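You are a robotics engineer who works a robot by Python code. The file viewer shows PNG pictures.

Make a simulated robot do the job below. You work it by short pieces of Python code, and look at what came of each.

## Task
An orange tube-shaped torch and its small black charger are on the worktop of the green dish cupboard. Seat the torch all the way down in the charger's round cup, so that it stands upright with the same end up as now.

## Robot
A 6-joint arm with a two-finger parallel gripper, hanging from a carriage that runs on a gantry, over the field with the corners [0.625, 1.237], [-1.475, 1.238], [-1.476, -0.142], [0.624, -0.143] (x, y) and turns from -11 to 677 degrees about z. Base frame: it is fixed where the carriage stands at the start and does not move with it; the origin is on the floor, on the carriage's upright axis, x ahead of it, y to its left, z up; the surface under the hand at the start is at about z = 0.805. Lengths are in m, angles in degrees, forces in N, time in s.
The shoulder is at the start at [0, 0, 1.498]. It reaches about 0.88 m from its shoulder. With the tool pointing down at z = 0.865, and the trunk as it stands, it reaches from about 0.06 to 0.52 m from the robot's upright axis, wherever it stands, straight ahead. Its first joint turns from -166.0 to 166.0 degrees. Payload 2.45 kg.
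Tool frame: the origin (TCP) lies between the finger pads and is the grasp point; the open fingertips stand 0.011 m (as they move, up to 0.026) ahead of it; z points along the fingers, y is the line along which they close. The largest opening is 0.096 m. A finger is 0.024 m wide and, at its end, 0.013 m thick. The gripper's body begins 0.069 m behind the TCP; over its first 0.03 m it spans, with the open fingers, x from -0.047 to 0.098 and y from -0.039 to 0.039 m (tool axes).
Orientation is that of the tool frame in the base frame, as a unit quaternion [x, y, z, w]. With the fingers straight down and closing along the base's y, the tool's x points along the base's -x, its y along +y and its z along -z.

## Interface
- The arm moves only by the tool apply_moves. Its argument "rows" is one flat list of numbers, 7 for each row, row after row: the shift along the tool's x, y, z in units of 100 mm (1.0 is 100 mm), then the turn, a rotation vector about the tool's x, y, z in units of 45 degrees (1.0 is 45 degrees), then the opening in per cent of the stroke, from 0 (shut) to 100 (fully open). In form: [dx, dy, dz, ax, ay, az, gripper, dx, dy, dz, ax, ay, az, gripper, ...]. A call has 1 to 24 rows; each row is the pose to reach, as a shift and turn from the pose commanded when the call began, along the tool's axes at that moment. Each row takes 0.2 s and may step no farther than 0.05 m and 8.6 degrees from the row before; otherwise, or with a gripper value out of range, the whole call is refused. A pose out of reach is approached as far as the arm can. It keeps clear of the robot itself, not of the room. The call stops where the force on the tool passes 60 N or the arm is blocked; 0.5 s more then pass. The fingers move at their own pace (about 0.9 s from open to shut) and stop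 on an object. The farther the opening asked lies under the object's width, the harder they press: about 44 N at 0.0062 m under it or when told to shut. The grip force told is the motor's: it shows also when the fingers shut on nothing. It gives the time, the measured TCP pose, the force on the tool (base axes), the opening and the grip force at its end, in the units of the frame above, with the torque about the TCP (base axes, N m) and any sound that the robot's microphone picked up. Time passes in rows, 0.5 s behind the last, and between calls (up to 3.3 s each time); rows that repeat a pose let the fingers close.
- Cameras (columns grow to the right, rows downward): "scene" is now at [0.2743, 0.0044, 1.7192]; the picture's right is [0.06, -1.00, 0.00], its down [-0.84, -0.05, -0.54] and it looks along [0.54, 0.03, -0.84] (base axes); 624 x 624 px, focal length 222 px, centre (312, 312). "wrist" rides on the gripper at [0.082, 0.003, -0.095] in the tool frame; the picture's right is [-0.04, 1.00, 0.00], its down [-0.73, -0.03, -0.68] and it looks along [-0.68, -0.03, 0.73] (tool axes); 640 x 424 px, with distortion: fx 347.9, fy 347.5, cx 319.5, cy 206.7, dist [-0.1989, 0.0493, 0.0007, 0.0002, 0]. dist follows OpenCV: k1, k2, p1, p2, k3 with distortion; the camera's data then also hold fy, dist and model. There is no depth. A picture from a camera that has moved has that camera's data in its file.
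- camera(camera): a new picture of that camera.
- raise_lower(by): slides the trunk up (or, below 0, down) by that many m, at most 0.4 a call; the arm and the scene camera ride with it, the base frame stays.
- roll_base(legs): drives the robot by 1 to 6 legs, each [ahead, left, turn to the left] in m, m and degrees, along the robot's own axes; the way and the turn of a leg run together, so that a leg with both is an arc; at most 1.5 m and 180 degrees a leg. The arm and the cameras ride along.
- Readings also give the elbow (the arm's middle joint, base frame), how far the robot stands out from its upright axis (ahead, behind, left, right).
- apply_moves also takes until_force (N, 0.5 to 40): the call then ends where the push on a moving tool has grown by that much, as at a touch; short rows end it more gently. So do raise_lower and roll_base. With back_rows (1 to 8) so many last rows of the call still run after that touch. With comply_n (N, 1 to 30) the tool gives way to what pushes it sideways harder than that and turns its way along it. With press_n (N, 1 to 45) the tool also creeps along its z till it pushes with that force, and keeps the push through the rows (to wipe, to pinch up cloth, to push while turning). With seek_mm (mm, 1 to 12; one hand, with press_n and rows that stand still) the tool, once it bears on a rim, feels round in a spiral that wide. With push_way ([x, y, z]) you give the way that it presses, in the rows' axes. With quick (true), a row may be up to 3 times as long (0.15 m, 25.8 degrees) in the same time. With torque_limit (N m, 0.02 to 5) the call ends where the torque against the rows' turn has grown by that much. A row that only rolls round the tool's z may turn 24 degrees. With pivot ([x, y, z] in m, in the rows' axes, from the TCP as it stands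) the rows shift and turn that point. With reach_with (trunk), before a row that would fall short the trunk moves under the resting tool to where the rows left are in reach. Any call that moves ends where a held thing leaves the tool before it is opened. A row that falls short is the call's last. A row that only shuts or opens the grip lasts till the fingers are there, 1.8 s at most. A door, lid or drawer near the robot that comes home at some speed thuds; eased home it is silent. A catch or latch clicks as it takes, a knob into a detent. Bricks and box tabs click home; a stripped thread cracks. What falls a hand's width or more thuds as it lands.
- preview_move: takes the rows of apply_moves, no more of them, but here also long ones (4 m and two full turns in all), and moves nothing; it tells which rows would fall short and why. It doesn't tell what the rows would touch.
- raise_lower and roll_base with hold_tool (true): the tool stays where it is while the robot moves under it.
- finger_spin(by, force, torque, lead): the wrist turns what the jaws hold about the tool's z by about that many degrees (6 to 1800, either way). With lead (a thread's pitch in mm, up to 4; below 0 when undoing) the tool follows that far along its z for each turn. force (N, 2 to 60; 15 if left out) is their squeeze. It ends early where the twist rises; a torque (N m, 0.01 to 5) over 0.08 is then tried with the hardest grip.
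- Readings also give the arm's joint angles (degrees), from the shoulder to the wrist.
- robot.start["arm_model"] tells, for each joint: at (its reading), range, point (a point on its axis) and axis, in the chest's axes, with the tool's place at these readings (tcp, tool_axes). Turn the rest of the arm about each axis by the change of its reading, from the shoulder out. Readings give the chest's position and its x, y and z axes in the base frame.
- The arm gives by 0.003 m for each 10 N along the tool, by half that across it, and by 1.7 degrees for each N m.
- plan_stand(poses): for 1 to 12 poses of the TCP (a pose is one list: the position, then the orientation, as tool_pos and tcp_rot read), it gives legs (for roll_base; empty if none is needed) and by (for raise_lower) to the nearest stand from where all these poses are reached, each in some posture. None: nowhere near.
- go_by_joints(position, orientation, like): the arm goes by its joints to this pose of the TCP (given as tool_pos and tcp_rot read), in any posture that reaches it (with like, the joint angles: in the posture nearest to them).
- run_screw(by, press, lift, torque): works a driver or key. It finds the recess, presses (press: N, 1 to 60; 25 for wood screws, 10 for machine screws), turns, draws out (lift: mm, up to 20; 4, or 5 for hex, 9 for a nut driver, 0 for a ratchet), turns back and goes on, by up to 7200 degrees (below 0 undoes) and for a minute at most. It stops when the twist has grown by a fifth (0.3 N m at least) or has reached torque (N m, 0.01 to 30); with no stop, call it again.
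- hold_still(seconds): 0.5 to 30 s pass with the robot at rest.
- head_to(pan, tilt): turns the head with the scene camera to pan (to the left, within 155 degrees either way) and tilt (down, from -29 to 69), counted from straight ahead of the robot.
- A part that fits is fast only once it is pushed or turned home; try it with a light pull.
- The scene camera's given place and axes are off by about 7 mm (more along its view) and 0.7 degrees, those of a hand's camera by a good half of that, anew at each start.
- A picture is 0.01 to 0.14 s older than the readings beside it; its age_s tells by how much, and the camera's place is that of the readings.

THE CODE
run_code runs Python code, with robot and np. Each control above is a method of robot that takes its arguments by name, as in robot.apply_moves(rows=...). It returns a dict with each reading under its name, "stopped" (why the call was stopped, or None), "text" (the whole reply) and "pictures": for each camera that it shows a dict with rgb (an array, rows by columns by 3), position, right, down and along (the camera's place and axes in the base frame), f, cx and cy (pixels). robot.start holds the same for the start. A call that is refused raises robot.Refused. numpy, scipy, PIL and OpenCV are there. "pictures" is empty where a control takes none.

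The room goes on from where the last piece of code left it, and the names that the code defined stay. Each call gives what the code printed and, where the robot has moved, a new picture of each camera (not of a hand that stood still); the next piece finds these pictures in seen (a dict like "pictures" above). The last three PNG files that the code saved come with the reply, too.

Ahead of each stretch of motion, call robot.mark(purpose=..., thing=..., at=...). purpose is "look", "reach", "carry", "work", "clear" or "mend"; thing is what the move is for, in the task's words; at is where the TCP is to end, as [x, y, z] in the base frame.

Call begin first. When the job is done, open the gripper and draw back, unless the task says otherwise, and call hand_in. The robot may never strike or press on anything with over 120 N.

Request:
begin()

```text
The code runs in /workdir/runs/start0.
time: 0.0
tool_pos: [0.517, -0.1073, 1.1027]
tcp_rot: [0.001, 1.0, -0.001, 0.001]
force: [-0.2, 0.2, -0.1]
moment: [0.05, 0.0, -0.03]
gripper_width: 0.096
finger_force: 0.0
joint angles: [11.8, 35.8, 0.0, 78.8, 0.0, -114.5, -11.8]
elbow: [0.2326, -0.0462, 1.2307]
trunk travel left (down, up): [-0.452, 0.15]
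robot x, y, heading: [0.0052, 0.0043, -0.1]
stands out: [0.564, 0.094, 0.115, 0.177]
chest position: [0.0006, 0.001, 1.4974]
chest axes: [[1.0, 0.0, 0.0], [0.0, 1.0, 0.0], [0.0, 0.0, 1.0]]
head pan, tilt: [3.4, 57.0]
at 0 s; pictures: scene, wrist
```

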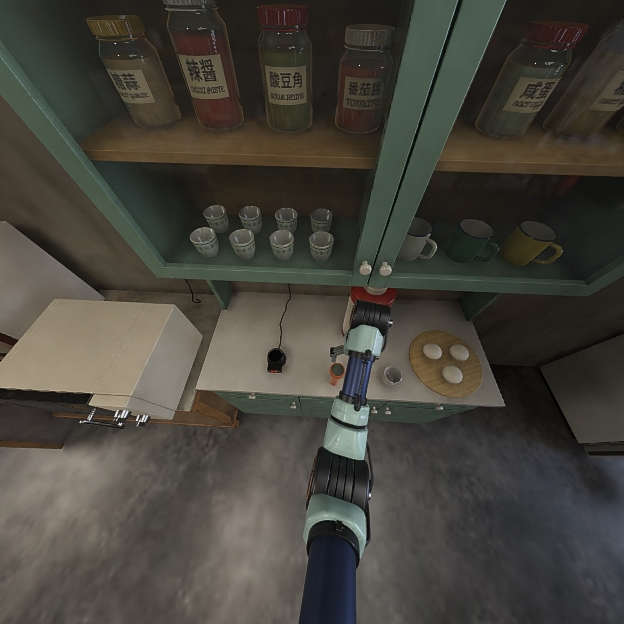

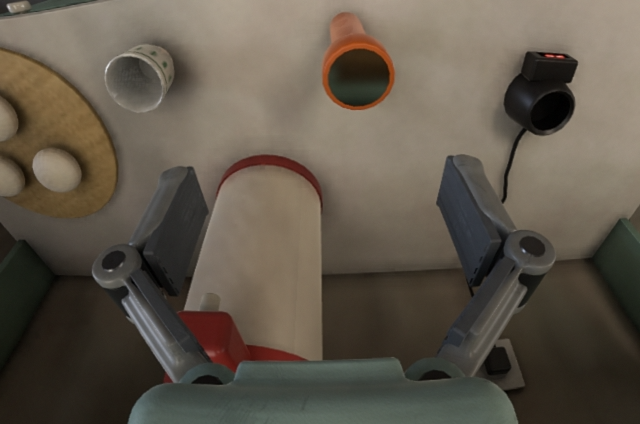

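```python
import numpy as np, cv2
from PIL import Image
s=robot.start
for k,v in s.items():
    if k!='pictures': print(k,v)
for c,p in s['pictures'].items():
    print(c,{k:v for k,v in p.items() if k!='rgb'})
sc=s['pictures']['scene']; wr=s['pictures']['wrist']
Image.fromarray(sc['rgb'][270:430,220:460]).resize((1440,960),Image.BICUBIC).save('a.png')
Image.fromarray(wr['rgb']).resize((1600,1060),Image.BICUBIC).save('b.png')
```

```text
stopped None
text time: 0.0
tool_pos: [0.517, -0.1073, 1.1027]
tcp_rot: [0.001, 1.0, -0.001, 0.001]
force: [-0.2, 0.2, -0.1]
moment: [0.05, 0.0, -0.03]
gripper_width: 0.096
finger_force: 0.0
joint angles: [11.8, 35.8, 0.0, 78.8, 0.0, -114.5, -11.8]
elbow: [0.2326, -0.0462, 1.2307]
trunk travel left (down, up): [-0.452, 0.15]
robot x, y, heading: [0.0052, 0.0043, -0.1]
stands out: [0.564, 0.094, 0.115, 0.177]
chest position: [0.0006, 0.001, 1.4974]
chest axes: [[1.0, 0.0, 0.0], [0.0, 1.0, 0.0], [0.0, 0.0, 1.0]]
head pan, tilt: [3.4, 57.0]
time 0.0
tool_pos [0.517, -0.1073, 1.1027]
tcp_rot [0.001, 1.0, -0.001, 0.001]
force [-0.2, 0.2, -0.1]
moment [0.05, 0.0, -0.03]
gripper_width 0.096
finger_force 0.0
joint angles [11.8, 35.8, 0.0, 78.8, 0.0, -114.5, -11.8]
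elbow [0.2326, -0.0462, 1.2307]
trunk travel left (down, up) [-0.452, 0.15]
robot x, y, heading [0.0052, 0.0043, -0.1]
stands out [0.564, 0.094, 0.115, 0.177]
chest position [0.0006, 0.001, 1.4974]
chest axes [[1.0, 0.0, 0.0], [0.0, 1.0, 0.0], [0.0, 0.0, 1.0]]
head pan, tilt [3.4, 57.0]
arm_model {'at': [11.77, 35.77, 0.0, 78.75, 0.0, -114.51, -11.78], 'range': [[-164.0, 164.0], [-66.0, 124.0], [0.0, 0.0], [2.0, 147.0], [-164.0, 164.0], [-115.0, 55.0], [-172.0, 172.0]], 'point': [[0.0, 0.0, 0.1009], [0.0, 0.0, 0.0], [0.0608, -0.0127, -0.0861], [0.2315, -0.0483, -0.2659], [0.333, -0.0694, -0.2587], [0.5171, -0.1078, -0.1729], [0.5171, -0.1078, -0.2429]], 'axis': [[0.0, 0.0, -1.0], [-0.204, -0.979, 0.0], [0.0, 0.0, 0.0], [-0.204, -0.979, 0.0], [0.8907, -0.1856, 0.4151], [-0.2041, -0.979, 0.0], [0.0001, -0.0001, -1.0]], 'slides': [False, False, False, False, False, False, False], 'tcp': [0.5171, -0.1078, -0.3945], 'tool_axes': [[-1.0, 0.0, -0.0001], [0.0, 1.0, -0.0001], [0.0001, -0.0001, -1.0]]}
scene {'position': array([0.2743, 0.0044, 1.7192]), 'right': array([ 0.0596, -0.9982,  0.    ]), 'down': array([-0.8375, -0.05  , -0.5442]), 'along': array([ 0.5432,  0.0324, -0.839 ]), 'f': 222.1, 'cx': 312.0, 'cy': 312.0, 'age_s': 0.019}
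wrist {'position': array([ 0.4355, -0.1052,  1.1987]), 'right': array([4.060e-02, 9.992e-01, 8.000e-04]), 'down': array([ 0.7343, -0.0304,  0.6782]), 'along': array([ 0.6776, -0.027 , -0.735 ]), 'f': 347.9, 'cx': 319.5, 'cy': 206.7, 'fy': 347.5, 'dist': array([-0.1989,  0.0493,  0.0007,  0.0002,  0.    ]), 'model': 'radial', 'age_s': 0.033}
at 0 s; pictures: a.png, b.png
```

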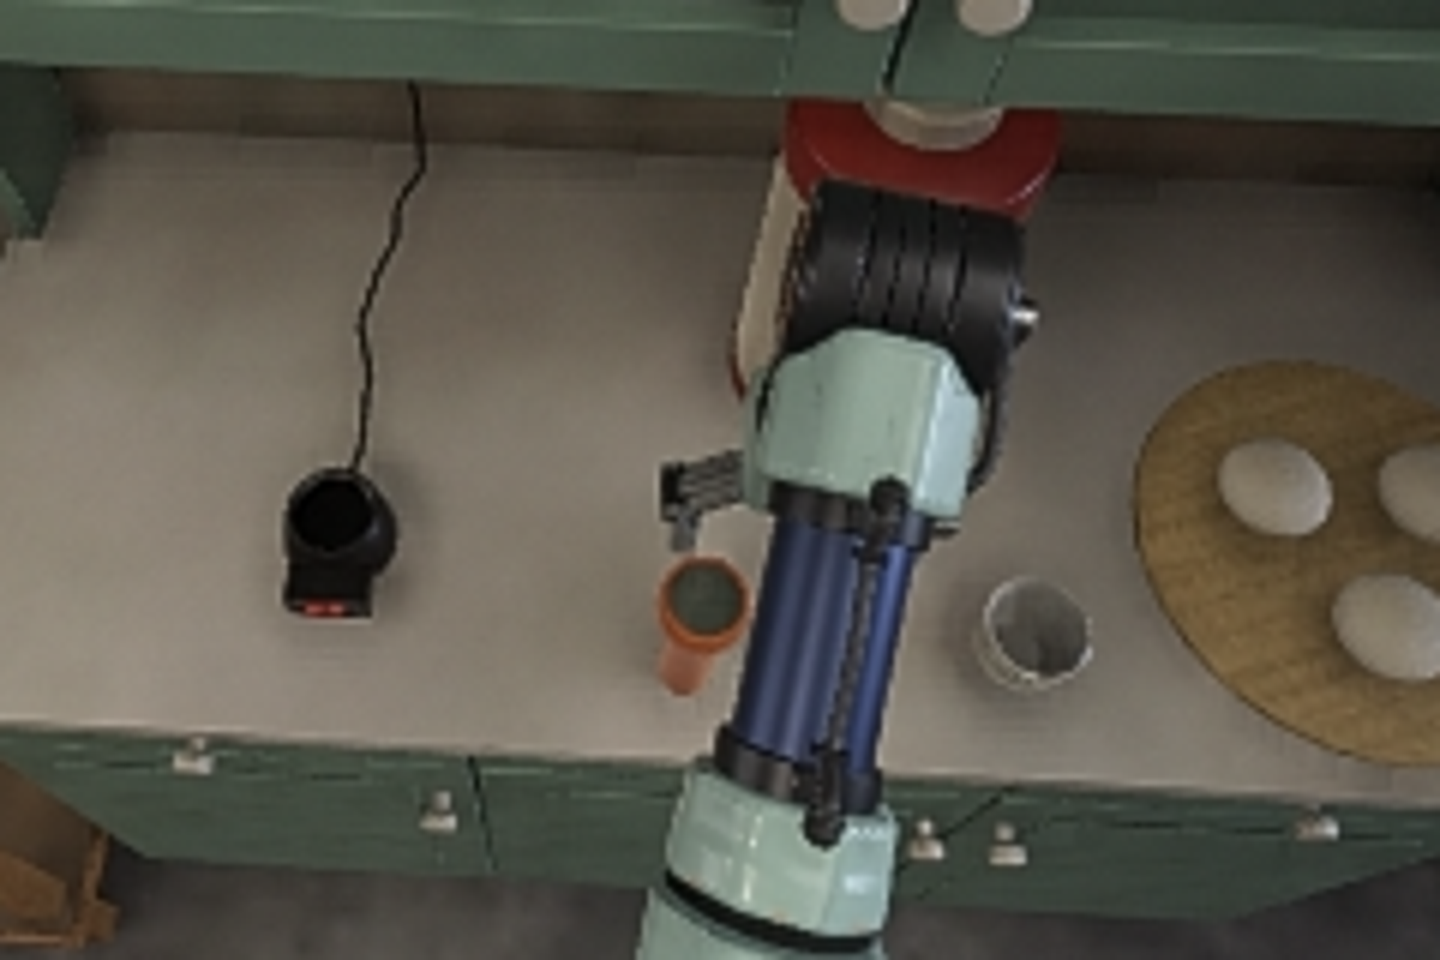

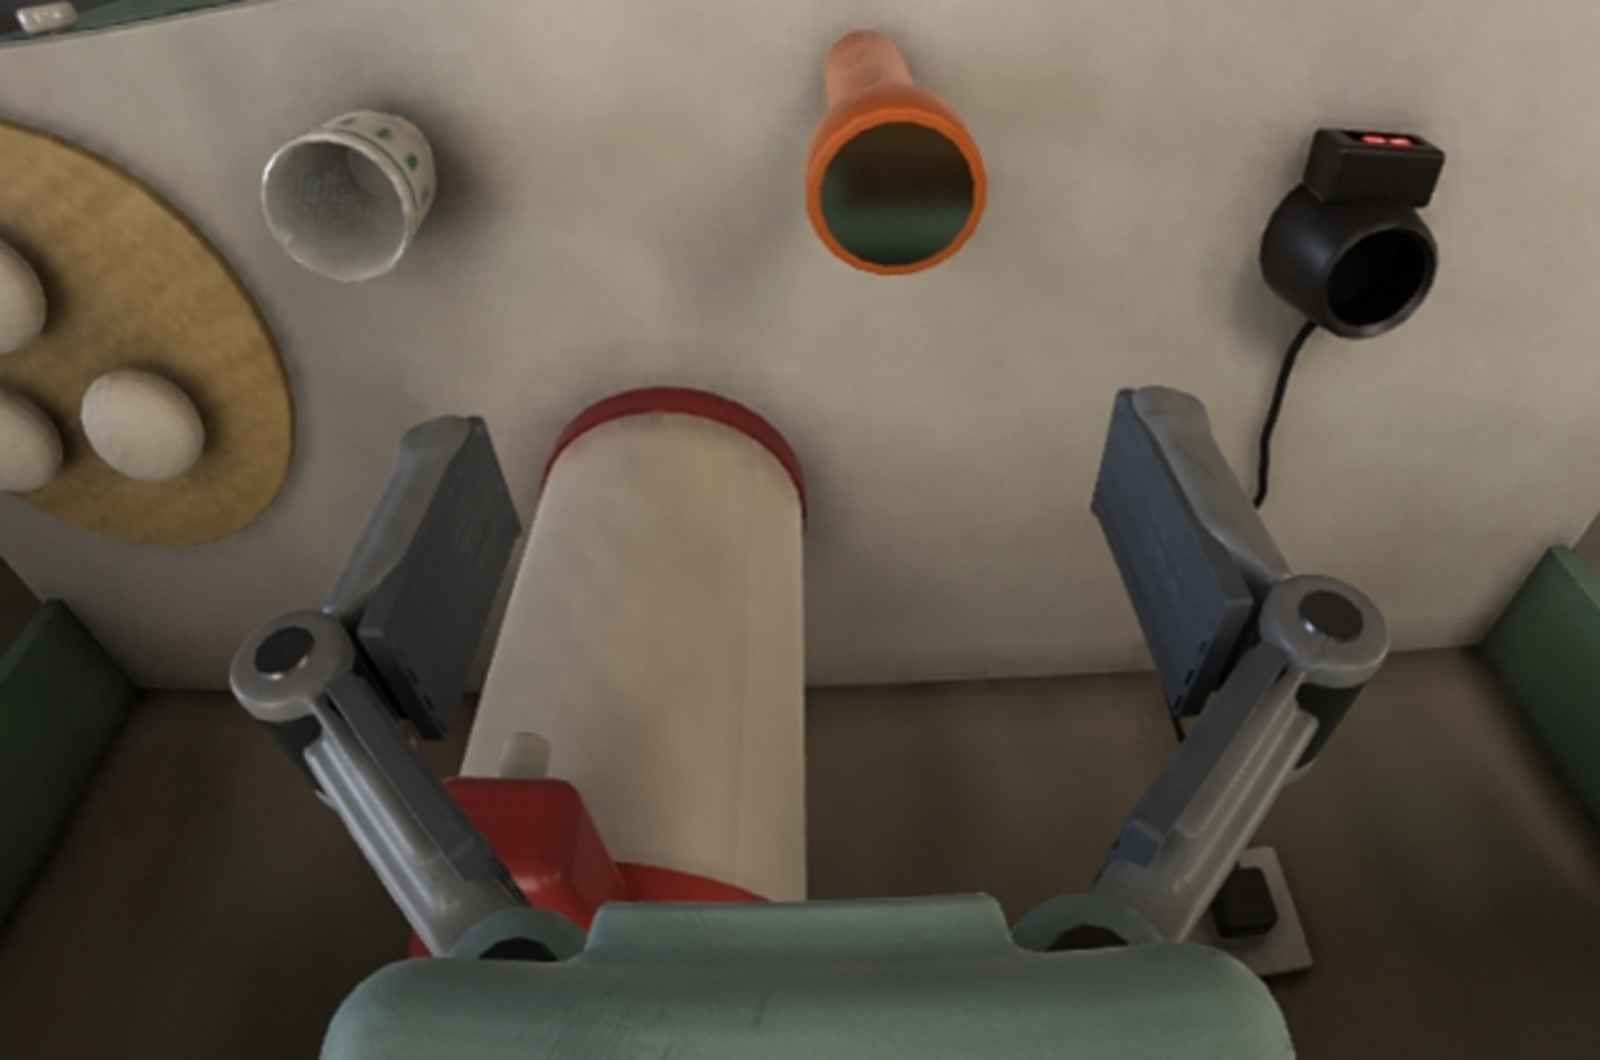

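```python
from scipy.spatial.transform import Rotation as Rot
def ray(p,u,v):
    if 'dist' in p:
        K=np.array([[p['f'],0,p['cx']],[0,p['fy'],p['cy']],[0,0,1]])
        x,y=cv2.undistortPointsIter(np.array([[[u,v]]],float),K,np.array(p['dist'],float),None,None,(3,100,1e-9))[0,0]
    else: x,y=(u-p['cx'])/p['f'],(v-p['cy'])/p['f']
    d=np.array(p['along'])+x*np.array(p['right'])+y*np.array(p['down'])
    return np.array(p['position']),d/np.linalg.norm(d)
def onz(p,u,v,z):
    o,d=ray(p,u,v); return o+d*(z-o[2])/d[2]
def tri(*rs):
    A=np.zeros((3,3));b=np.zeros(3)
    for o,d in rs:
        M=np.eye(3)-np.outer(d,d);A+=M;b+=M@o
    x=np.linalg.solve(A,b)
    return x,[round(float(np.linalg.norm(np.cross(x-o,d))),4) for o,d in rs]
def proj(p,X):
    X=np.atleast_2d(X)-p['position']
    x=X@p['right']/(X@p['along']);y=X@p['down']/(X@p['along'])
    if 'dist' in p:
        k1,k2,p1,p2,k3=p['dist'];r2=x*x+y*y;k=1+k1*r2+k2*r2**2+k3*r2**3
        x,y=x*k+2*p1*x*y+p2*(r2+2*x*x),y*k+p1*(r2+2*y*y)+2*p2*x*y
        return np.c_[p['cx']+p['f']*x,p['cy']+p['fy']*y]
    return np.c_[p['cx']+p['f']*x,p['cy']+p['f']*y]
W=lambda u,v:((u+.5)/2.5-.5,(v+.5)/2.5-.5)
S=lambda u,v:(220+(u+.5)/6-.5,270+(v+.5)/6-.5)
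np.set_printoptions(precision=4,suppress=True)
print('head',tri(ray(wr,*W(897,191)),ray(sc,*S(706,597))))
print('cup',tri(ray(wr,*W(1380,277)),ray(sc,*S(331,513))))
print('teacup',tri(ray(wr,*W(339,207)),ray(sc,*S(1037,628))))
print('led',tri(ray(wr,*W(1386,141)),ray(sc,*S(324,609))))
print('corner',tri(ray(wr,*W(1480,647)),ray(sc,*S(77,130))))
for z in (0.805,):
    print('base',onz(wr,*W(865,68),z),onz(sc,*S(683,672),z))
    print(onz(wr,*W(826,70),z),onz(wr,*W(905,60),z),onz(wr,*W(865,31),z))
    print('thermos',onz(wr,*W(665,387),z),onz(wr,*W(806,510),z),onz(wr,*W(542,485),z))
def crop(p,x0,y0,x1,y1,k,name,g=1):
    im=p['rgb'][y0:y1,x0:x1]
    if g!=1: im=(255*(im/255.)**g).astype(np.uint8)
    Image.fromarray(im).resize(((x1-x0)*k,(y1-y0)*k),Image.BICUBIC).save(name)
crop(wr,300,0,420,120,8,'a.png');crop(wr,480,35,600,155,8,'b.png',0.55)
```

```text
head (array([ 0.556 , -0.0747,  0.8955]), [0.0001, 0.0001])
cup (array([0.6255, 0.1846, 0.8241]), [0.0001, 0.0001])
teacup (array([ 0.541 , -0.2742,  0.9141]), [0.0012, 0.0012])
led (array([0.5654, 0.185 , 0.7923]), [0.001, 0.001])
corner (array([0.9854, 0.4683, 0.7903]), [0.0038, 0.0038])
base [ 0.5342 -0.0805  0.805 ] [ 0.5338 -0.0676  0.805 ]
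[ 0.5346 -0.0974  0.805 ] [ 0.531  -0.0632  0.805 ] [ 0.5182 -0.0804  0.805 ]
thermos [ 0.6985 -0.189   0.805 ] [ 0.7924 -0.1154  0.805 ] [ 0.7652 -0.2744  0.805 ]
at 0 s; pictures: a.png, b.png
```

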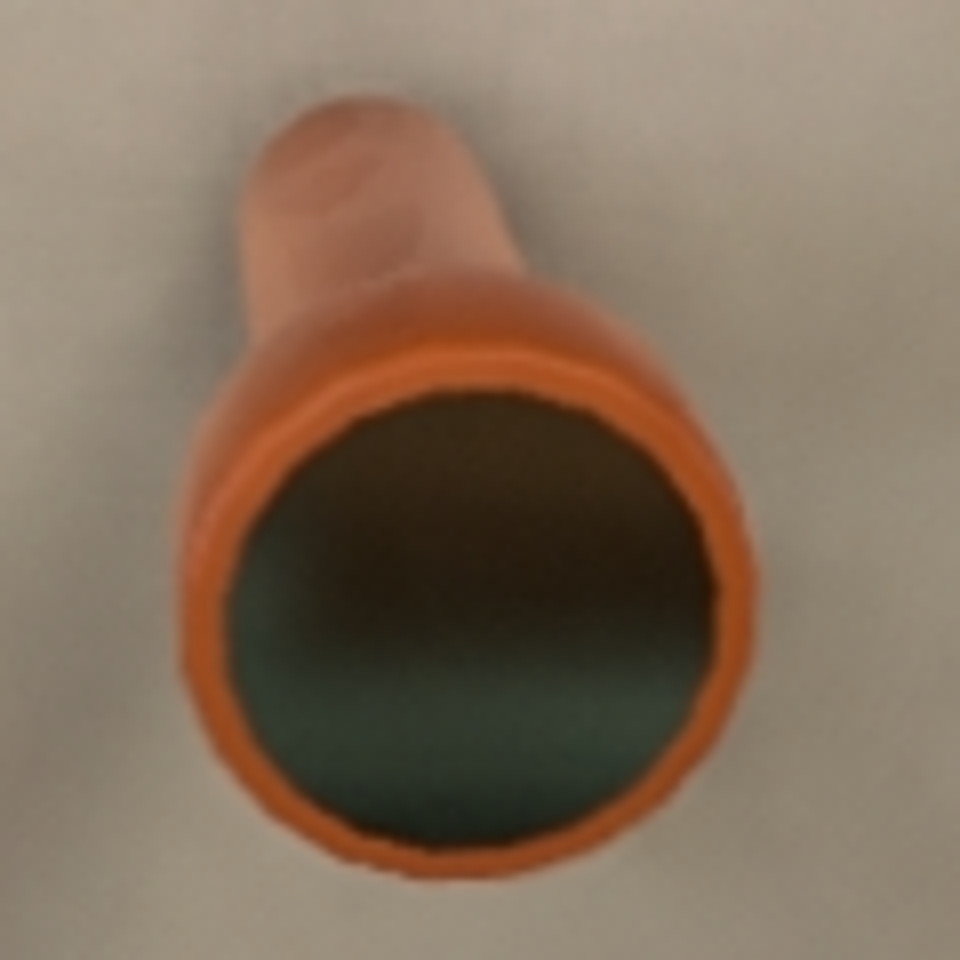

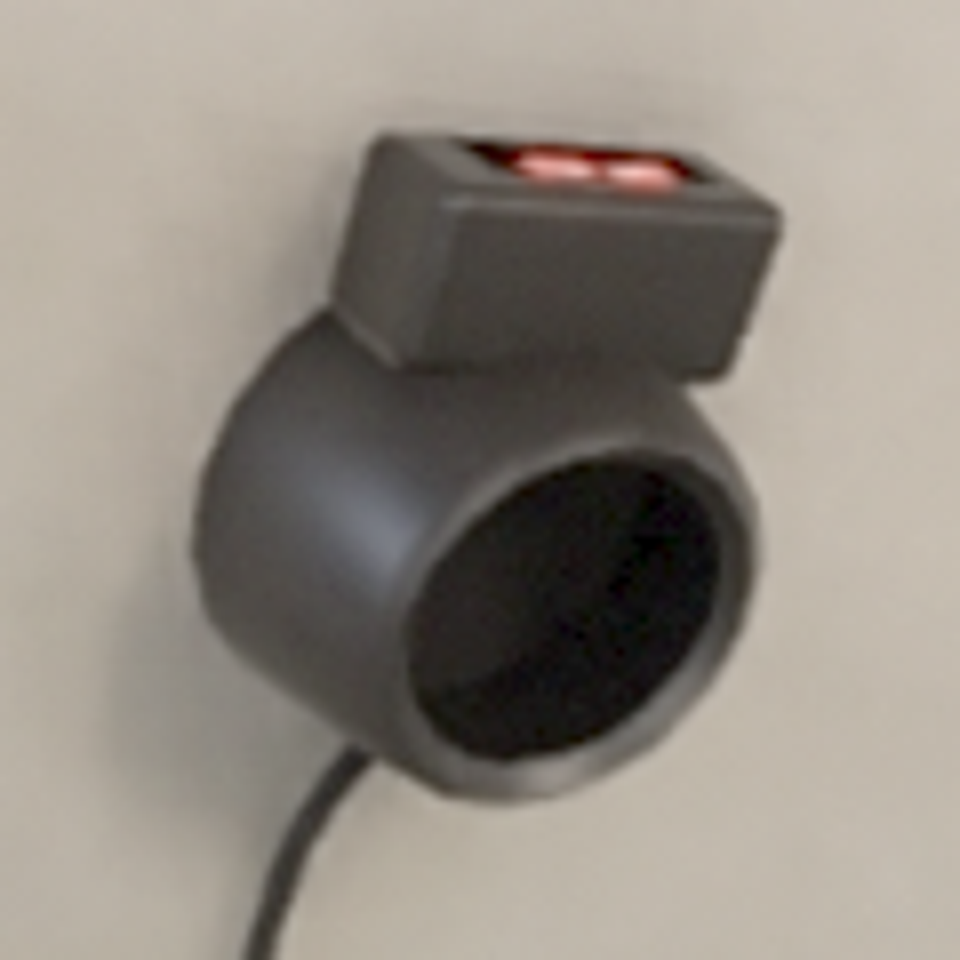

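```python
last=s
def show(r):
    for k in ('stopped','time','tool_pos','tcp_rot','force','moment','gripper_width','finger_force','joint angles','chest position'): print(k,r.get(k))
def rows_to(target,grip,n,rot=None,cur=None):
    cur=cur or last
    R=Rot.from_quat(cur['tcp_rot']); d=R.inv().apply(np.array(target)-np.array(cur['tool_pos']))
    rv=np.zeros(3) if rot is None else np.degrees((R.inv()*rot).as_rotvec())
    rows=[]
    for i in range(1,n+1):
        t=i/n; f=t*t*(3-2*t)
        rows+=list(d*f*10)+list(rv*f/45)+[grip]
    return [float(x) for x in rows]
T=[0.534,-0.080,0.995]
rows=rows_to(T,100,6)
print(robot.preview_move(rows=rows)['text'])
print(robot.preview_move(rows=rows_to([0.534,-0.08,0.925],100,8))['text'])
robot.mark(purpose='reach',thing='orange torch',at=T)
last=r1=robot.apply_moves(rows=rows); show(r1)
```

```text
every row is in reach
every row is in reach
stopped None
time 1.6
tool_pos [0.5331, -0.0804, 0.9965]
tcp_rot [0.001, 1.0, -0.001, 0.0]
force [-0.3, -0.1, 1.1]
moment [-0.02, 0.01, -0.01]
gripper_width 0.096
finger_force 0.0
joint angles [8.5, 35.2, 0.0, 59.3, 0.0, -94.6, -8.5]
chest position [0.0006, 0.001, 1.4974]
at 2 s; pictures: scene, wrist
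```

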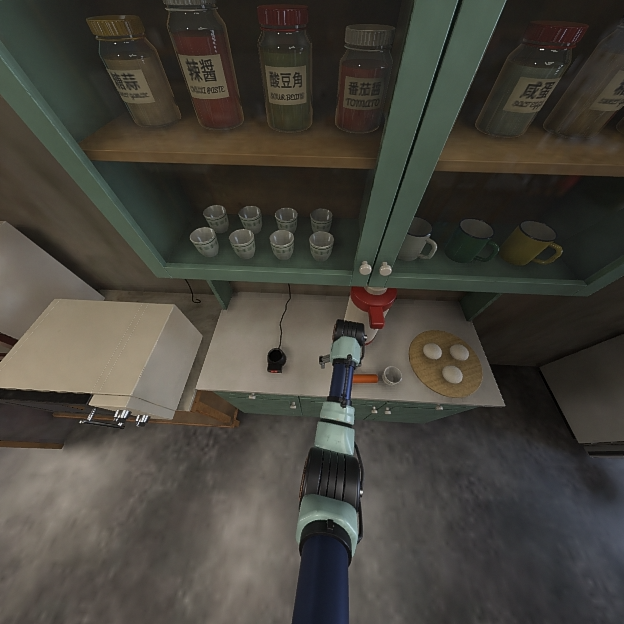

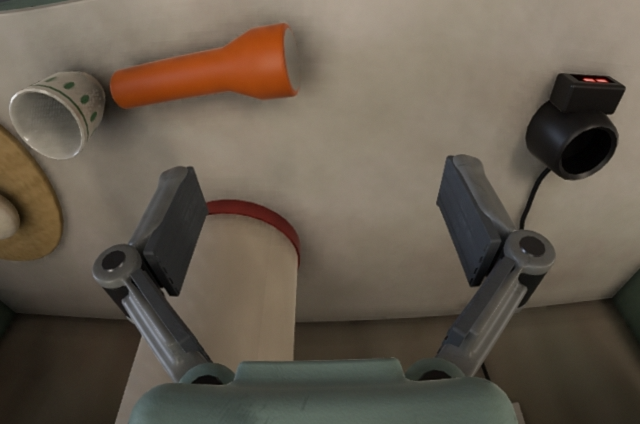

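```python
print(r1['text'])
print(r1['pictures'].keys())
w1=seen['wrist']; s1=seen['scene']
print({k:v for k,v in w1.items() if k!='rgb'})
if 'wrist' in r1['pictures']:
    Image.fromarray(r1['pictures']['wrist']['rgb']).save('c.png')
w1b=robot.camera(camera='wrist')['pictures']['wrist']
Image.fromarray(s1['rgb'][270:430,220:460]).resize((1440,960),Image.BICUBIC).save('a.png')
Image.fromarray(w1b['rgb']).resize((1600,1060),Image.BICUBIC).save('b.png')
```

```text
time: 1.6
tool_pos: [0.5331, -0.0804, 0.9965]
tcp_rot: [0.001, 1.0, -0.001, 0.0]
force: [-0.3, -0.1, 1.1]
moment: [-0.02, 0.01, -0.01]
gripper_width: 0.096
finger_force: 0.0
joint angles: [8.5, 35.2, 0.0, 59.3, 0.0, -94.6, -8.5]
elbow: [0.2329, -0.035, 1.2305]
joints allow a turn about the tool's z of: [180.0, -160.0]
trunk travel left (down, up): [-0.452, 0.15]
robot x, y, heading: [0.0052, 0.0043, -0.1]
stands out: [0.581, 0.094, 0.115, 0.149]
chest position: [0.0006, 0.001, 1.4974]
chest axes: [[1.0, 0.0, 0.0], [0.0, 1.0, 0.0], [0.0, 0.0, 1.0]]
head pan, tilt: [3.4, 57.0]
dict_keys([])
{'position': array([ 0.4516, -0.0778,  1.091 ]), 'right': array([ 0.0403,  0.9992, -0.0006]), 'down': array([ 0.7343, -0.0293,  0.6782]), 'along': array([ 0.6777, -0.0278, -0.7348]), 'f': 347.9, 'cx': 319.5, 'cy': 206.7, 'fy': 347.5, 'dist': array([-0.1989,  0.0493,  0.0007,  0.0002,  0.    ]), 'model': 'radial', 'age_s': 0.05}
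at 2 s; pictures: a.png, b.png
```

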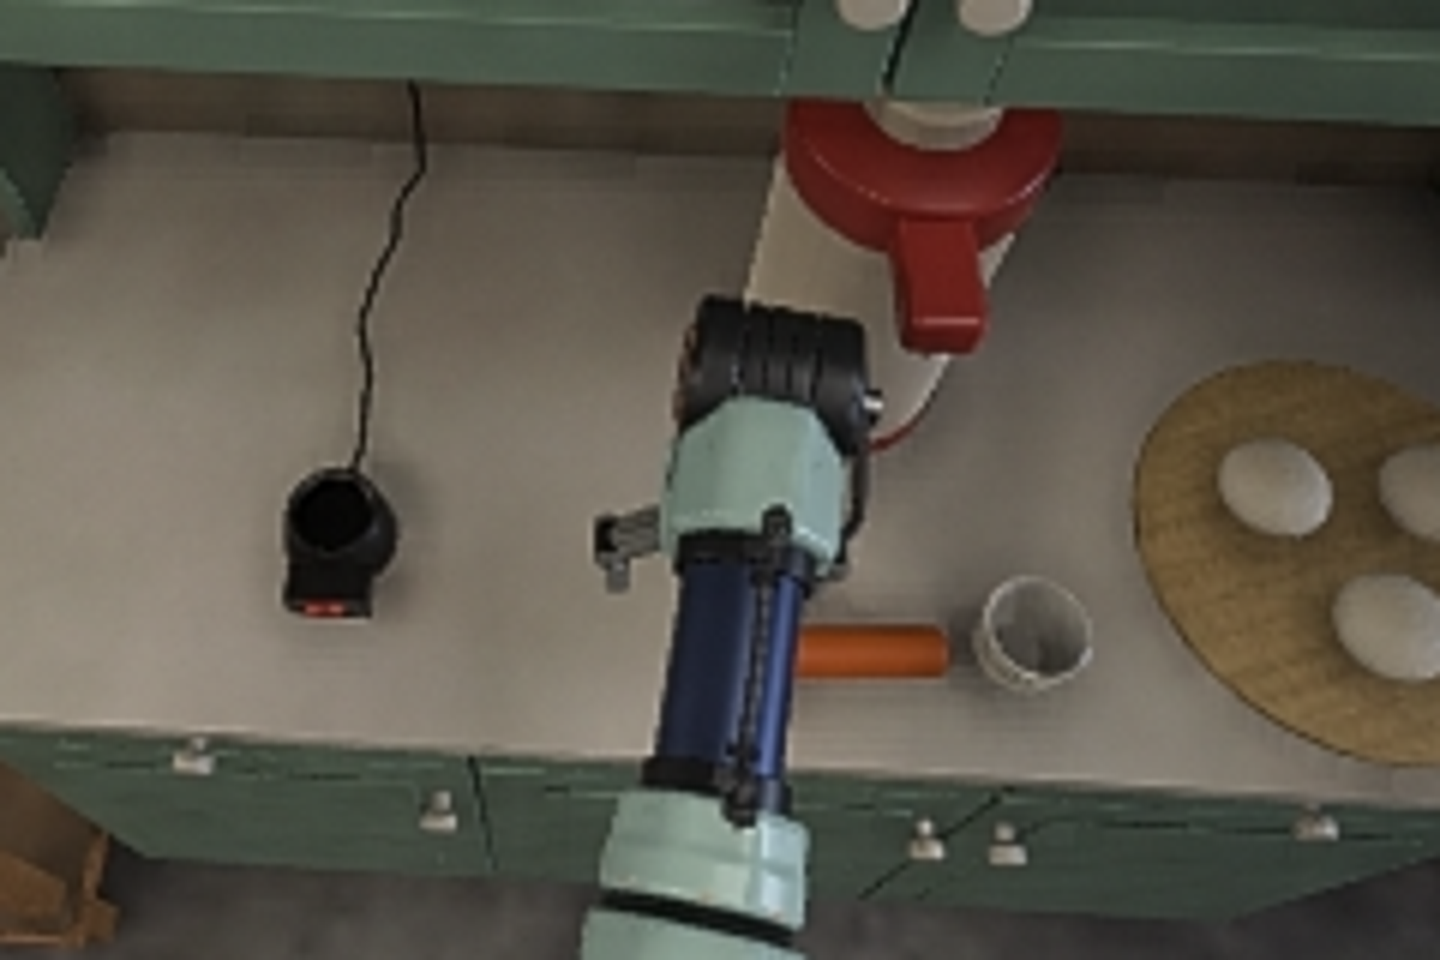

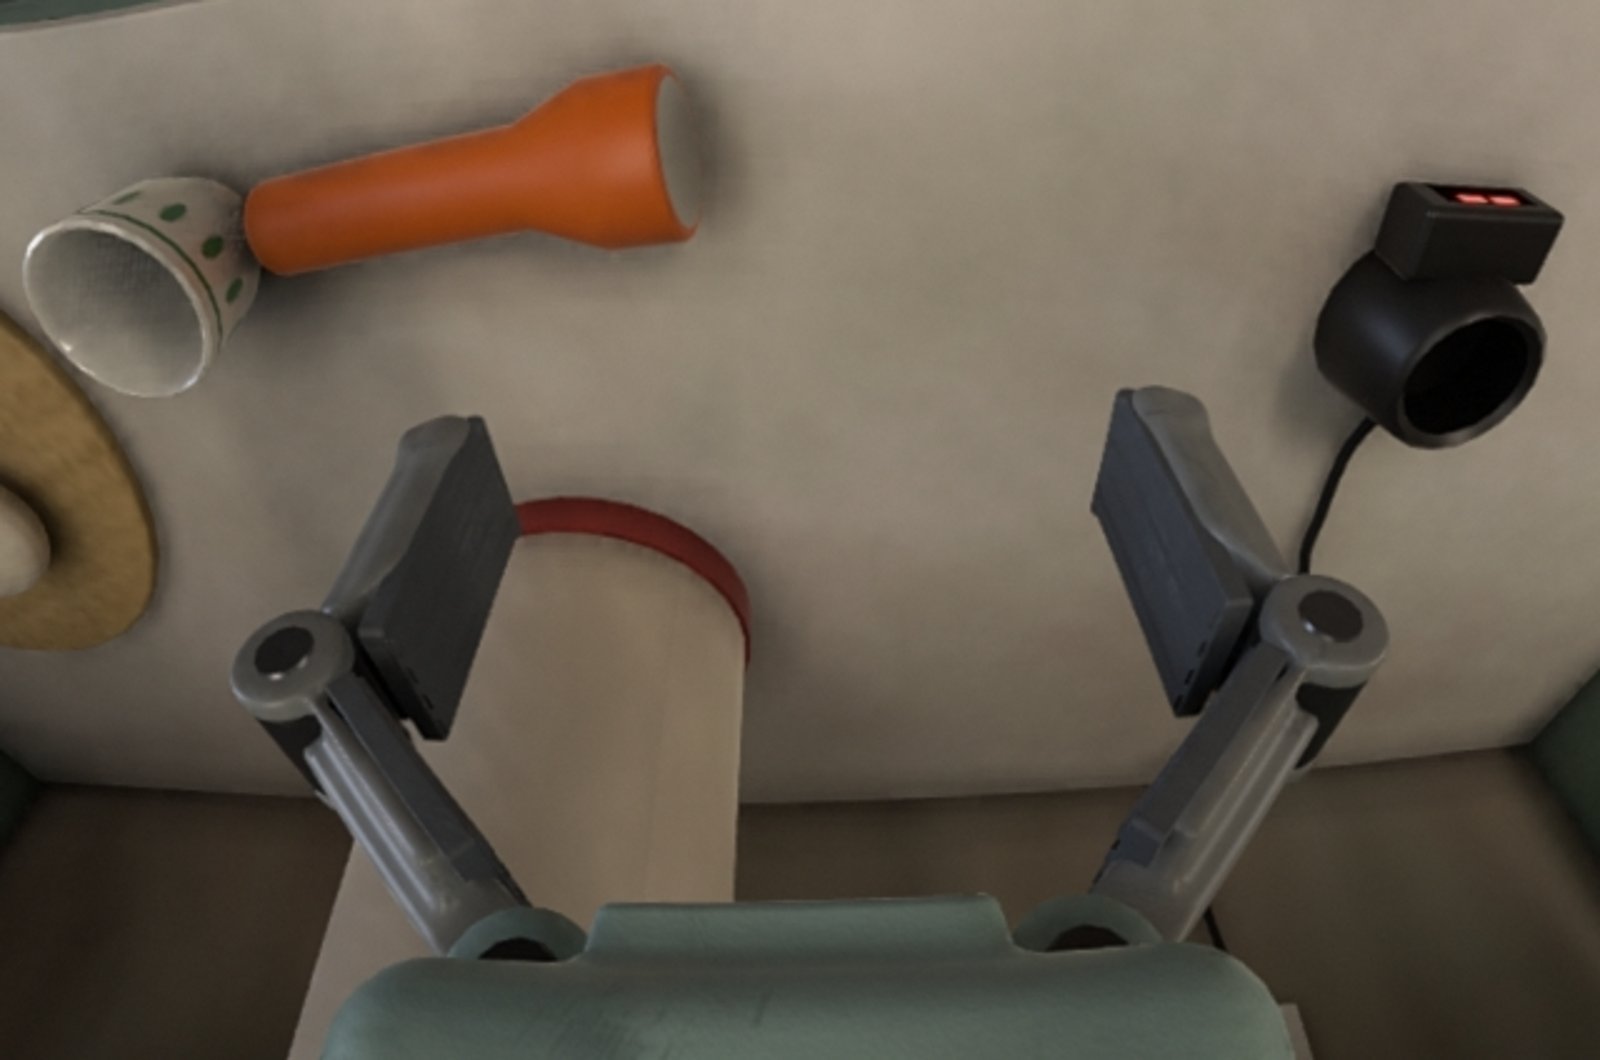

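```python
print('cup',tri(ray(wr,*W(1380,277)),ray(w1,*W(1468,375))))
print('teacup',tri(ray(wr,*W(339,207)),ray(w1,*W(119,306))))
print('led',tri(ray(wr,*W(1386,141)),ray(w1,*W(1488,200))))
print('box bottom corner',tri(ray(wr,*W(1317,128)),ray(w1,*W(1396,181))))
print('corner',tri(ray(wr,*W(1480,647)),ray(w1,*W(1530,745))))
print('corner2',tri(ray(wr,*W(137,688)),ray(w1,*W(42,783))))
print('thermos',tri(ray(wr,*W(665,387)),ray(w1,*W(574,497))))
print('tail',onz(w1,*W(270,228),0.822),'head',onz(w1,*W(677,152),0.833), onz(w1,*W(660,66),0.833),onz(w1,*W(690,240),0.833))
print('body',onz(w1,*W(400,148),0.826),onz(w1,*W(420,247),0.826))
crop(w1b,90,10,320,130,6,'a.png');crop(w1b,515,65,635,185,8,'b.png',0.55)
```

```text
cup (array([0.6166, 0.1702, 0.8422]), [0.0006, 0.0006])
teacup (array([ 0.5562, -0.3017,  0.8678]), [0.0005, 0.0005])
led (array([0.5558, 0.165 , 0.82  ]), [0.0002, 0.0002])
box bottom corner (array([0.5583, 0.139 , 0.8002]), [0.0004, 0.0004])
corner (array([0.9816, 0.4595, 0.7966]), [0.0001, 0.0001])
corner2 (array([ 0.9793, -0.7148,  0.8071]), [0.0017, 0.0017])
thermos (array([ 0.6999, -0.189 ,  0.8034]), [0.0004, 0.0004])
tail [ 0.5545 -0.2672  0.822 ] head [ 0.5389 -0.1182  0.833 ] [ 0.5128 -0.1202  0.833 ] [ 0.5681 -0.1175  0.833 ]
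body [ 0.5316 -0.2078  0.826 ] [ 0.5664 -0.211   0.826 ]
at 2 s; pictures: a.png, b.png
```

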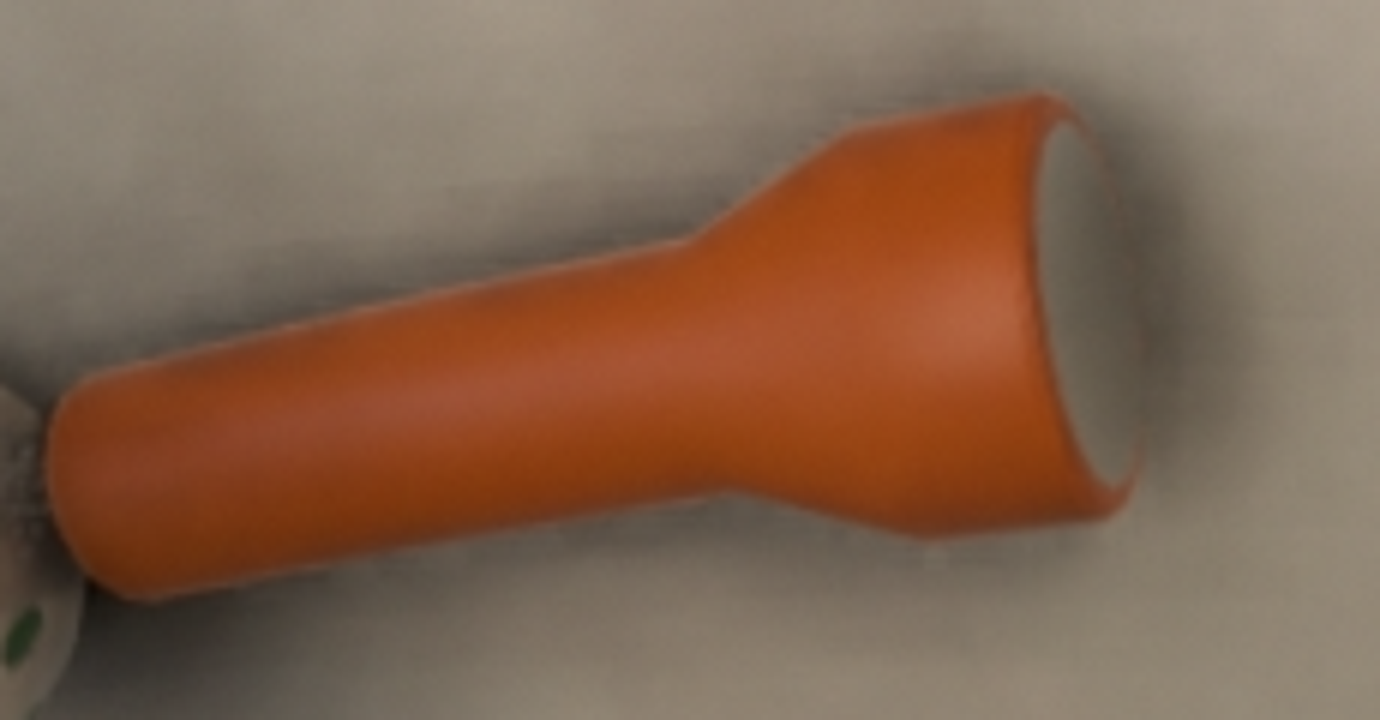

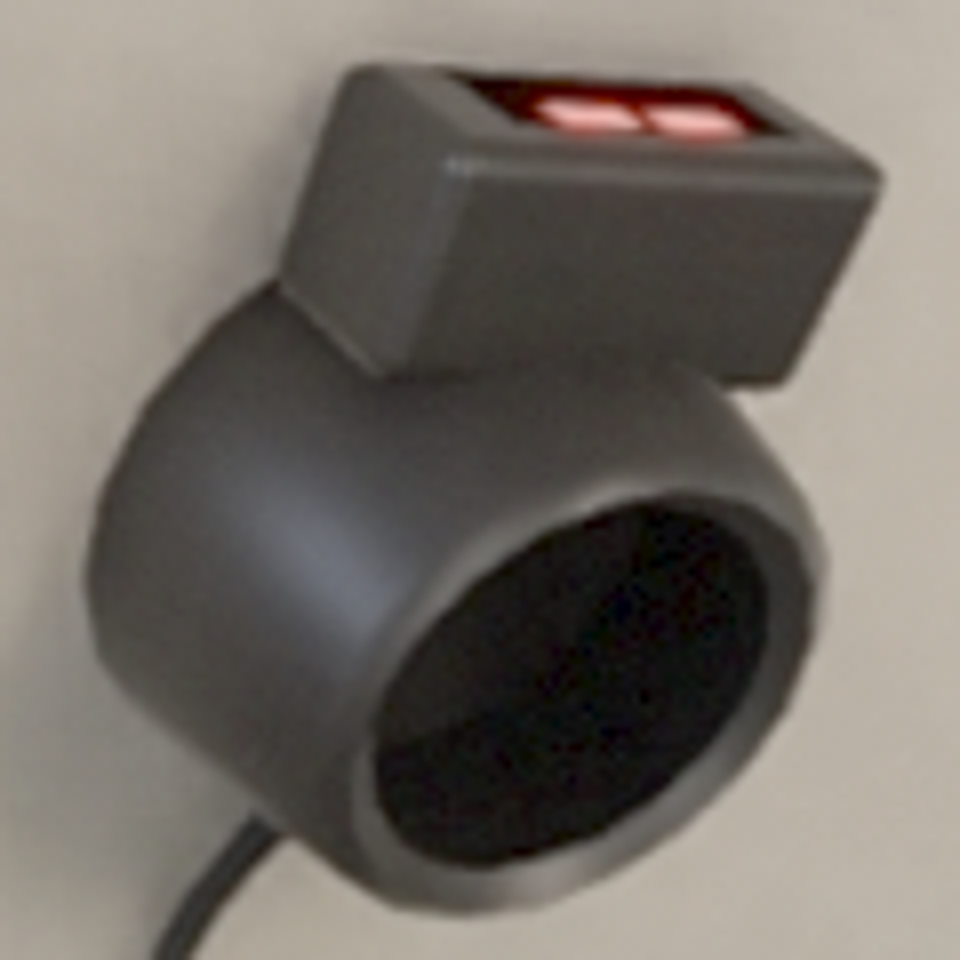

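```python
from scipy.optimize import least_squares
def C(x0,y0,k): return lambda u,v:(x0+(u+.5)/k-.5,y0+(v+.5)/k-.5)
c0=C(480,35,8); c1=C(515,65,8)
in0=[c0(*p) for p in [(408,650),(425,585),(480,515),(560,465),(630,450),(690,475),(722,550),(708,630),(650,700),(580,745),(505,760),(440,732)]]
in1=[c1(*p) for p in [(372,750),(395,675),(460,590),(560,520),(660,493),(735,520),(770,600),(745,700),(670,790),(570,850),(480,868),(405,835)]]
def rescirc(x,views):
    return np.concatenate([[np.linalg.norm(onz(p,u,v,x[2])[:2]-x[:2])-x[3] for u,v in pts] for p,pts in views])
f=least_squares(rescirc,[0.616,0.17,0.842,0.02],args=([(wr,in0),(w1b,in1)],)); print('cup',f.x,np.std(f.fun))
# torch silhouette
ct=C(90,10,6)
body=[ct(*p) for p in [(100,373),(300,323),(500,275),(680,240),(170,598),(350,560),(550,520),(715,490)]]
head=[ct(*p) for p in [(860,130),(1030,95),(935,540),(1100,519)]]
ZT=0.802
def dl(p,uv,A,a):
    o,d=ray(p,*uv);n=np.cross(d,a);return abs((A-o)@n)/np.linalg.norm(n)
def along(p,uv,A,a):
    o,d=ray(p,*uv);return np.linalg.lstsq(np.c_[a,-d],o-A,rcond=None)[0][0]
def mk(x):
    rb,rh=x[2:4]; A=np.array([x[0],-0.268,ZT+rb]); e=np.arctan((rh-rb)/0.125)
    return A,np.array([np.cos(e)*np.cos(x[1]),np.cos(e)*np.sin(x[1]),np.sin(e)])
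f=least_squares(lambda x:[dl(w1b,p,*mk(x))-x[2] for p in body]+[dl(w1b,p,*mk(x))-x[3] for p in head],[0.555,1.67,0.017,0.026])
A0,a0=mk(f.x);print(f.x,f.fun,A0,a0)
for p in [(80,382),(140,601),(693,237),(725,489),(845,132),(920,540),(1050,95),(1115,515)]: print(p,along(w1b,ct(*p),A0,a0))
print('scene check',proj(s1,[A0,A0+0.08*a0]),S(940,650),S(805,651))
am=s['arm_model']; q0=np.array(am['at']); act=[0,1,3,4,5,6]
lo=np.array(am['range'])[act,0];hi=np.array(am['range'])[act,1]
def fk(q6,chest):
    q=q0.copy();q[act]=q6
    R=np.eye(3);t=np.zeros(3);pts=[]
    for i in act:
        p=np.array(am['point'][i]);ax=np.array(am['axis'][i]);ax=ax/np.linalg.norm(ax)
        pts.append(R@p+t+chest)
        Ri=Rot.from_rotvec(ax*np.radians(q[i]-q0[i])).as_matrix()
        t=t+R@(p-Ri@p);R=R@Ri
    return R@np.array(am['tcp'])+t+chest,Rot.from_matrix(R@np.array(am['tool_axes']).T),pts
def ik(P,R,chest,qi):
    def e(q):
        p,r,_=fk(q,chest);return np.r_[(p-P)*1000,np.degrees((r.inv()*R).as_rotvec())*3]
    f=least_squares(e,np.clip(qi,lo+.01,hi-.01),bounds=(lo,hi));return f.x,np.linalg.norm(f.fun)
qn=np.array(last['joint angles'])[act]; ch=np.array(last['chest position'])
print(fk(qn,ch)[0],fk(qn,ch)[1].as_quat())
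```

```text
cup [0.6135 0.1631 0.8495 0.0259] 0.0005121199994730279
[0.5563 1.679  0.0168 0.0266] [ 0.      0.      0.0003  0.      0.0005  0.0001 -0.0004 -0.0007 -0.0005
  0.0001  0.0002  0.0002] [ 0.5563 -0.268   0.8188] [-0.1076  0.9911  0.0783]
(80, 382) -0.0012352906473318277
(140, 601) -0.0006925097446681822
(693, 237) 0.10019470216339482
(725, 489) 0.09783393394407454
(845, 132) 0.12381901852955668
(920, 540) 0.12445571347309595
(1050, 95) 0.1508041765954891
(1115, 515) 0.15109224474772817
scene check [[383.2642 377.9804]
 [364.028  378.4846]] (376.25, 377.9166666666667) (353.75, 378.0833333333333)
[ 0.534  -0.0788  0.9951] [ 0.0001  1.      0.0001 -0.0009]
at 2 s; pictures: none, as the robot has not moved
```

```python
ch0=C(300,0,8)
top=[ch0(*p) for p in [(183,640),(225,770),(330,850),(460,880),(620,840),(720,735),(757,590),(715,460),(610,375),(470,345),(330,380),(225,480)]]
for z in (0.945,0.955,0.965):
    f=least_squares(lambda x:rescirc([x[0],x[1],z,x[2]],[(wr,top)]),[0.53,-0.08,0.026]);print(z,f.x)
from scipy.spatial.transform import Slerp
def Rgrasp(a,phi):
    up=np.array([0,0,1.])-a*a[2];up/=np.linalg.norm(up);p=np.radians(phi)
    z=-a*np.sin(p)-up*np.cos(p);x=a*np.cos(p)-up*np.sin(p)
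    return Rot.from_matrix(np.c_[x,np.cross(z,x),z])
def Rplace(yaw,phi):
    h=np.array([np.cos(np.radians(yaw)),np.sin(np.radians(yaw)),0]);u=np.array([0,0,1.]);p=np.radians(phi)
    z=h*np.cos(p)-u*np.sin(p);x=u*np.cos(p)+h*np.sin(p)
    return Rot.from_matrix(np.c_[x,np.cross(z,x),z])
def track(poses,chest,q,n=12):
    out=[]
    for (P0,R0),(P1,R1) in zip(poses[:-1],poses[1:]):
        sl=Slerp([0,1],Rot.concatenate([R0,R1]))
        for t in np.linspace(0,1,n+1)[1:]:
            q,e=ik(P0+(P1-P0)*t,sl(t),chest,q);out.append(np.r_[q,e])
    return np.array(out)
np.set_printoptions(precision=3,suppress=True,linewidth=150)
G=A0+0.078*a0+[0,0,0.01]
for phi in (20,):
  for dz in (-0.15,-0.2):
    c=ch+[0,0,dz];Rg=Rgrasp(a0,phi)
    qg,e=ik(G,Rg,c,qn+[0,0,0,0,0,80]);print(phi,dz,'grasp',qg.round(0),round(e,2))
    for yaw in (-10,-20,-30,-40,-50):
        Rp=Rplace(yaw,phi)
        o=track([(G,Rg),(G+[-0.01,0.02,0.10],Rg),(np.array([0.607,0.166,0.96]),Rp),(np.array([0.607,0.166,0.89]),Rp)],c,qg)
        print('  ',yaw,o[23].round(0),o[-1].round(0),'maxerr',o[:,6].max().round(1),'J5 range',o[:,4].min().round(0),o[:,4].max().round(0))
```

```text
0.945 [ 0.5378 -0.0797  0.0273]
0.955 [ 0.5338 -0.0807  0.0262]
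0.965 [ 0.5297 -0.0817  0.0251]
20 -0.15 grasp [ 14.  40.  47. -15. -82.  71.] 0.0
   -10 [-12.  12.  86.   9. -24. 172.  80.] [-13.  14.  70.  13.  -8. 172.  76.] maxerr 80.4 J5 range -103.0 -8.0
   -20 [-11.  12.  85.  10. -21. 172. 109.] [-13.  14.  65.  17.  -0. 172. 103.] maxerr 108.8 J5 range -103.0 -0.0
   -30 [-11.  12.  82.  12. -15. 172. 137.] [-31.  28.  52. 107.  55.  91.  14.] maxerr 137.1 J5 range -103.0 55.0
   -40 [-11.  12.  75.  19.  -2. 172. 165.] [-30.  30.  47. 105.  55.  97.  40.] maxerr 164.8 J5 range -103.0 55.0
   -50 [-29.  26.  64. 108.  55.  88.  78.] [-30.  35.  38. 104.  55. 104.  66.] maxerr 162.7 J5 range -103.0 55.0
20 -0.2 grasp [ 14.  39.  59. -15. -92.  69.] 0.0
   -10 [-12.  13.  95.   5. -35. 172.  83.] [-12.  12.  82.  10. -20. 172.  79.] maxerr 82.5 J5 range -110.0 -20.0
   -20 [-12.  13.  95.   5. -33. 172. 111.] [-12.  12.  80.  12. -15. 172. 107.] maxerr 111.2 J5 range -110.0 -15.0
   -30 [-11.  12.  94.   5. -31. 172. 140.] [-11.  12.  76.  15.  -8. 172. 135.] maxerr 139.8 J5 range -110.0 -8.0
   -40 [-10.  12.  93.   6. -28. 172. 168.] [-30.  26.  62. 109.  55.  86.  49.] maxerr 168.5 J5 range -110.0 55.0
   -50 [ -9.  11.  90.   9. -20. 172. 197.] [-29.  27.  59. 107.  55.  91.  75.] maxerr 197.0 J5 range -110.0 55.0
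at 2 s; pictures: none, as the robot has not moved
```

```python
print('spout',tri(ray(wr,*W(507,780)),ray(s1,*S(938,351))))
for phi in (15,25):
  for dz in (-0.13,-0.16,-0.2):
    c=ch+[0,0,dz];Rg=Rgrasp(a0,phi)
    qg,e=ik(G,Rg,c,qn+[0,0,0,0,0,80]);print(phi,dz,'grasp',qg.round(0),round(e,2))
    for yaw in (45,60,75,90):
        Rp=Rplace(yaw,phi)
        o=track([(G,Rg),(G+[-0.01,0.02,0.08],Rg),(np.array([0.61,0.16,0.96]),Rp),(np.array([0.61,0.16,0.885]),Rp)],c,qg)
        print('  ',yaw,o[23].round(0),o[-1].round(0),'maxerr',o[:,6].max().round(1),'J5 range',o[:,4].min().round(0),o[:,4].max().round(0))
```

```text
spout (array([ 0.635, -0.187,  1.083]), [0.0043, 0.0043])
15 -0.13 grasp [ 16.  43.  38. -10. -78.  70.] 0.0
   45 [ -1.  20.  72.  68. -47. 107.   0.] [ -1.  23.  51.  84. -42.  84.   0.] maxerr 0.0 J5 range -99.0 -42.0
   60 [  3.  29.  57.  75. -63.  93.   0.] [  3.  38.  24.  88. -59.  67.   0.] maxerr 0.0 J5 range -100.0 -59.0
   75 [  5.  45.  27.  78. -76.  75.   0.] [  4.  47.  13.  81. -67.  62.  24.] maxerr 24.1 J5 range -101.0 -67.0
   90 [  5.  54.  13.  74. -82.  67.  26.] [  4.  49.  13.  73. -73.  62.  52.] maxerr 51.6 J5 range -102.0 -73.0
15 -0.16 grasp [ 16.  41.  48. -10. -85.  69.] 0.0
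   45 [ -1.  19.  78.  63. -49. 114.   0.] [ -1.  21.  61.  77. -44.  94.   0.] maxerr 0.0 J5 range -104.0 -44.0
   60 [  3.  28.  64.  72. -65. 100.   0.] [  3.  32.  43.  81. -61.  81.   0.] maxerr 0.0 J5 range -105.0 -61.0
   75 [  5.  41.  41.  76. -78.  85.   0.] [  5.  49.  13.  81. -71.  64.  13.] maxerr 12.7 J5 range -106.0 -71.0
   90 [  5.  56.  13.  74. -85.  69.  17.] [  5.  51.  13.  73. -77.  64.  41.] maxerr 41.0 J5 range -107.0 -77.0
15 -0.2 grasp [ 16.  40.  57. -10. -93.  67.] 0.0
   45 [ -1.  20.  85.  58. -53. 122.   0.] [ -1.  20.  71.  69. -46. 106.   0.] maxerr 0.0 J5 range -110.0 -46.0
   60 [  3.  28.  72.  69. -67. 108.   0.] [  3.  29.  56.  76. -63.  92.   0.] maxerr 0.0 J5 range -111.0 -63.0
   75 [  5.  39.  53.  75. -81.  94.   0.] [  5.  47.  22.  79. -76.  72.   0.] maxerr 0.0 J5 range -112.0 -76.0
   90 [  5.  60.  13.  74. -88.  72.   7.] [  5.  54.  13.  73. -81.  66.  28.] maxerr 28.0 J5 range -113.0 -81.0
25 -0.13 grasp [ 12.  40.  43. -20. -77.  75.] 0.0
   45 [ -2.  21.  76.  51. -53. 122.   0.] [ -2.  23.  59.  62. -44. 105.   0.] maxerr 0.0 J5 range -99.0 -44.0
   60 [  2.  29.  64.  61. -66. 105.   0.] [  2.  33.  42.  69. -58.  88.   0.] maxerr 0.0 J5 range -100.0 -58.0
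   75 [  4.  41.  42.  66. -77.  89.   0.] [  3.  49.  13.  72. -66.  68.  12.] maxerr 12.0 J5 range -101.0 -66.0
   90 [  4.  57.  13.  65. -81.  70.  15.] [  3.  51.  13.  65. -72.  65.  39.] maxerr 38.9 J5 range -102.0 -72.0
25 -0.16 grasp [ 12.  38.  51. -20. -83.  73.] 0.0
   45 [ -2.  21.  82.  48. -56. 127.   0.] [ -2.  22.  67.  57. -48. 113.   0.] maxerr 0.0 J5 range -103.0 -48.0
   60 [  2.  29.  69.  59. -69. 111.   0.] [  2.  31.  52.  65. -61.  96.   0.] maxerr 0.0 J5 range -105.0 -61.0
   75 [  4.  40.  51.  65. -80.  95.   0.] [  4.  51.  13.  71. -69.  70.   1.] maxerr 1.1 J5 range -106.0 -69.0
   90 [  4.  59.  13.  65. -84.  72.   7.] [  3.  53.  13.  65. -76.  67.  29.] maxerr 28.9 J5 range -107.0 -76.0
25 -0.2 grasp [ 12.  38.  60. -19. -91.  70.] 0.0
   45 [ -2.  23.  87.  45. -61. 133.   0.] [ -2.  21.  75.  51. -52. 121.   0.] maxerr 0.0 J5 range -110.0 -52.0
   60 [  2.  30.  76.  57. -72. 117.   0.] [  2.  29.  63.  61. -65. 104.   0.] maxerr 0.0 J5 range -111.0 -65.0
   75 [  4.  39.  59.  63. -83. 102.   0.] [  4.  42.  40.  66. -76.  87.   0.] maxerr 0.0 J5 range -112.0 -76.0
   90 [  4.  56.  26.  65. -90.  81.   0.] [  4.  56.  13.  65. -80.  70.  17.] maxerr 16.7 J5 range -113.0 -80.0
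at 2 s; pictures: none, as the robot has not moved
```

```python
def prof(n):
    w=np.ones(n)
    if n>=6: w[0]=w[-1]=0.35;w[1]=w[-2]=0.75
    elif n>=3: w[0]=w[-1]=0.5
    return np.cumsum(w)/w.sum()
def rows_path(poses,grips,cur=None):
    cur=cur or last
    R=Rot.from_quat(cur['tcp_rot']);P=np.array(cur['tool_pos']);rows=[]
    for (p,r),g in zip(poses,grips):
        rows+=list(R.inv().apply(p-P)*10)+list(np.degrees((R.inv()*r).as_rotvec())/45)+[g]
    return [float(x) for x in rows]
def line(P1,R1,n):
    R=Rot.from_quat(last['tcp_rot']);P=np.array(last['tool_pos'])
    sl=Slerp([0,1],Rot.concatenate([R,R if R1 is None else R1]))
    return [(P+(np.array(P1)-P)*f,sl(min(f,1))) for f in prof(n)]
PHI=20
Rg=Rgrasp(a0,PHI); G=A0+0.080*a0-0.009*Rg.apply([0,0,1]); print(G)
pre=np.array([G[0]-0.001,G[1]+0.008,1.005])
rows=rows_path(line(pre,Rg,13),np.linspace(100,78,13))
print(robot.preview_move(rows=rows)['text'])
robot.mark(purpose='mend',thing='fallen orange torch',at=[float(x) for x in G])
last=r2=robot.apply_moves(rows=rows); print(r2['text'])
```

```text
[ 0.547 -0.186  0.834]
every row is in reach
time: 5.4
tool_pos: [0.5477, -0.1784, 1.0054]
tcp_rot: [0.662, 0.737, -0.09, 0.1]
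force: [-0.1, 1.0, 0.7]
moment: [-0.01, 0.01, 0.01]
gripper_width: 0.0734
finger_force: 0.0
joint angles: [12.5, 38.6, 0.0, 53.4, -14.5, -87.1, 71.6]
elbow: [0.2431, -0.0545, 1.2451]
joints allow a turn about the tool's z of: [100.0, -240.0]
trunk travel left (down, up): [-0.452, 0.15]
robot x, y, heading: [0.0052, 0.0043, -0.1]
stands out: [0.605, 0.094, 0.115, 0.204]
chest position: [0.0006, 0.001, 1.4974]
chest axes: [[1.0, 0.0, 0.0], [0.0, 1.0, 0.0], [0.0, 0.0, 1.0]]
head pan, tilt: [3.4, 57.0]
at 5 s; pictures: scene, wrist
```

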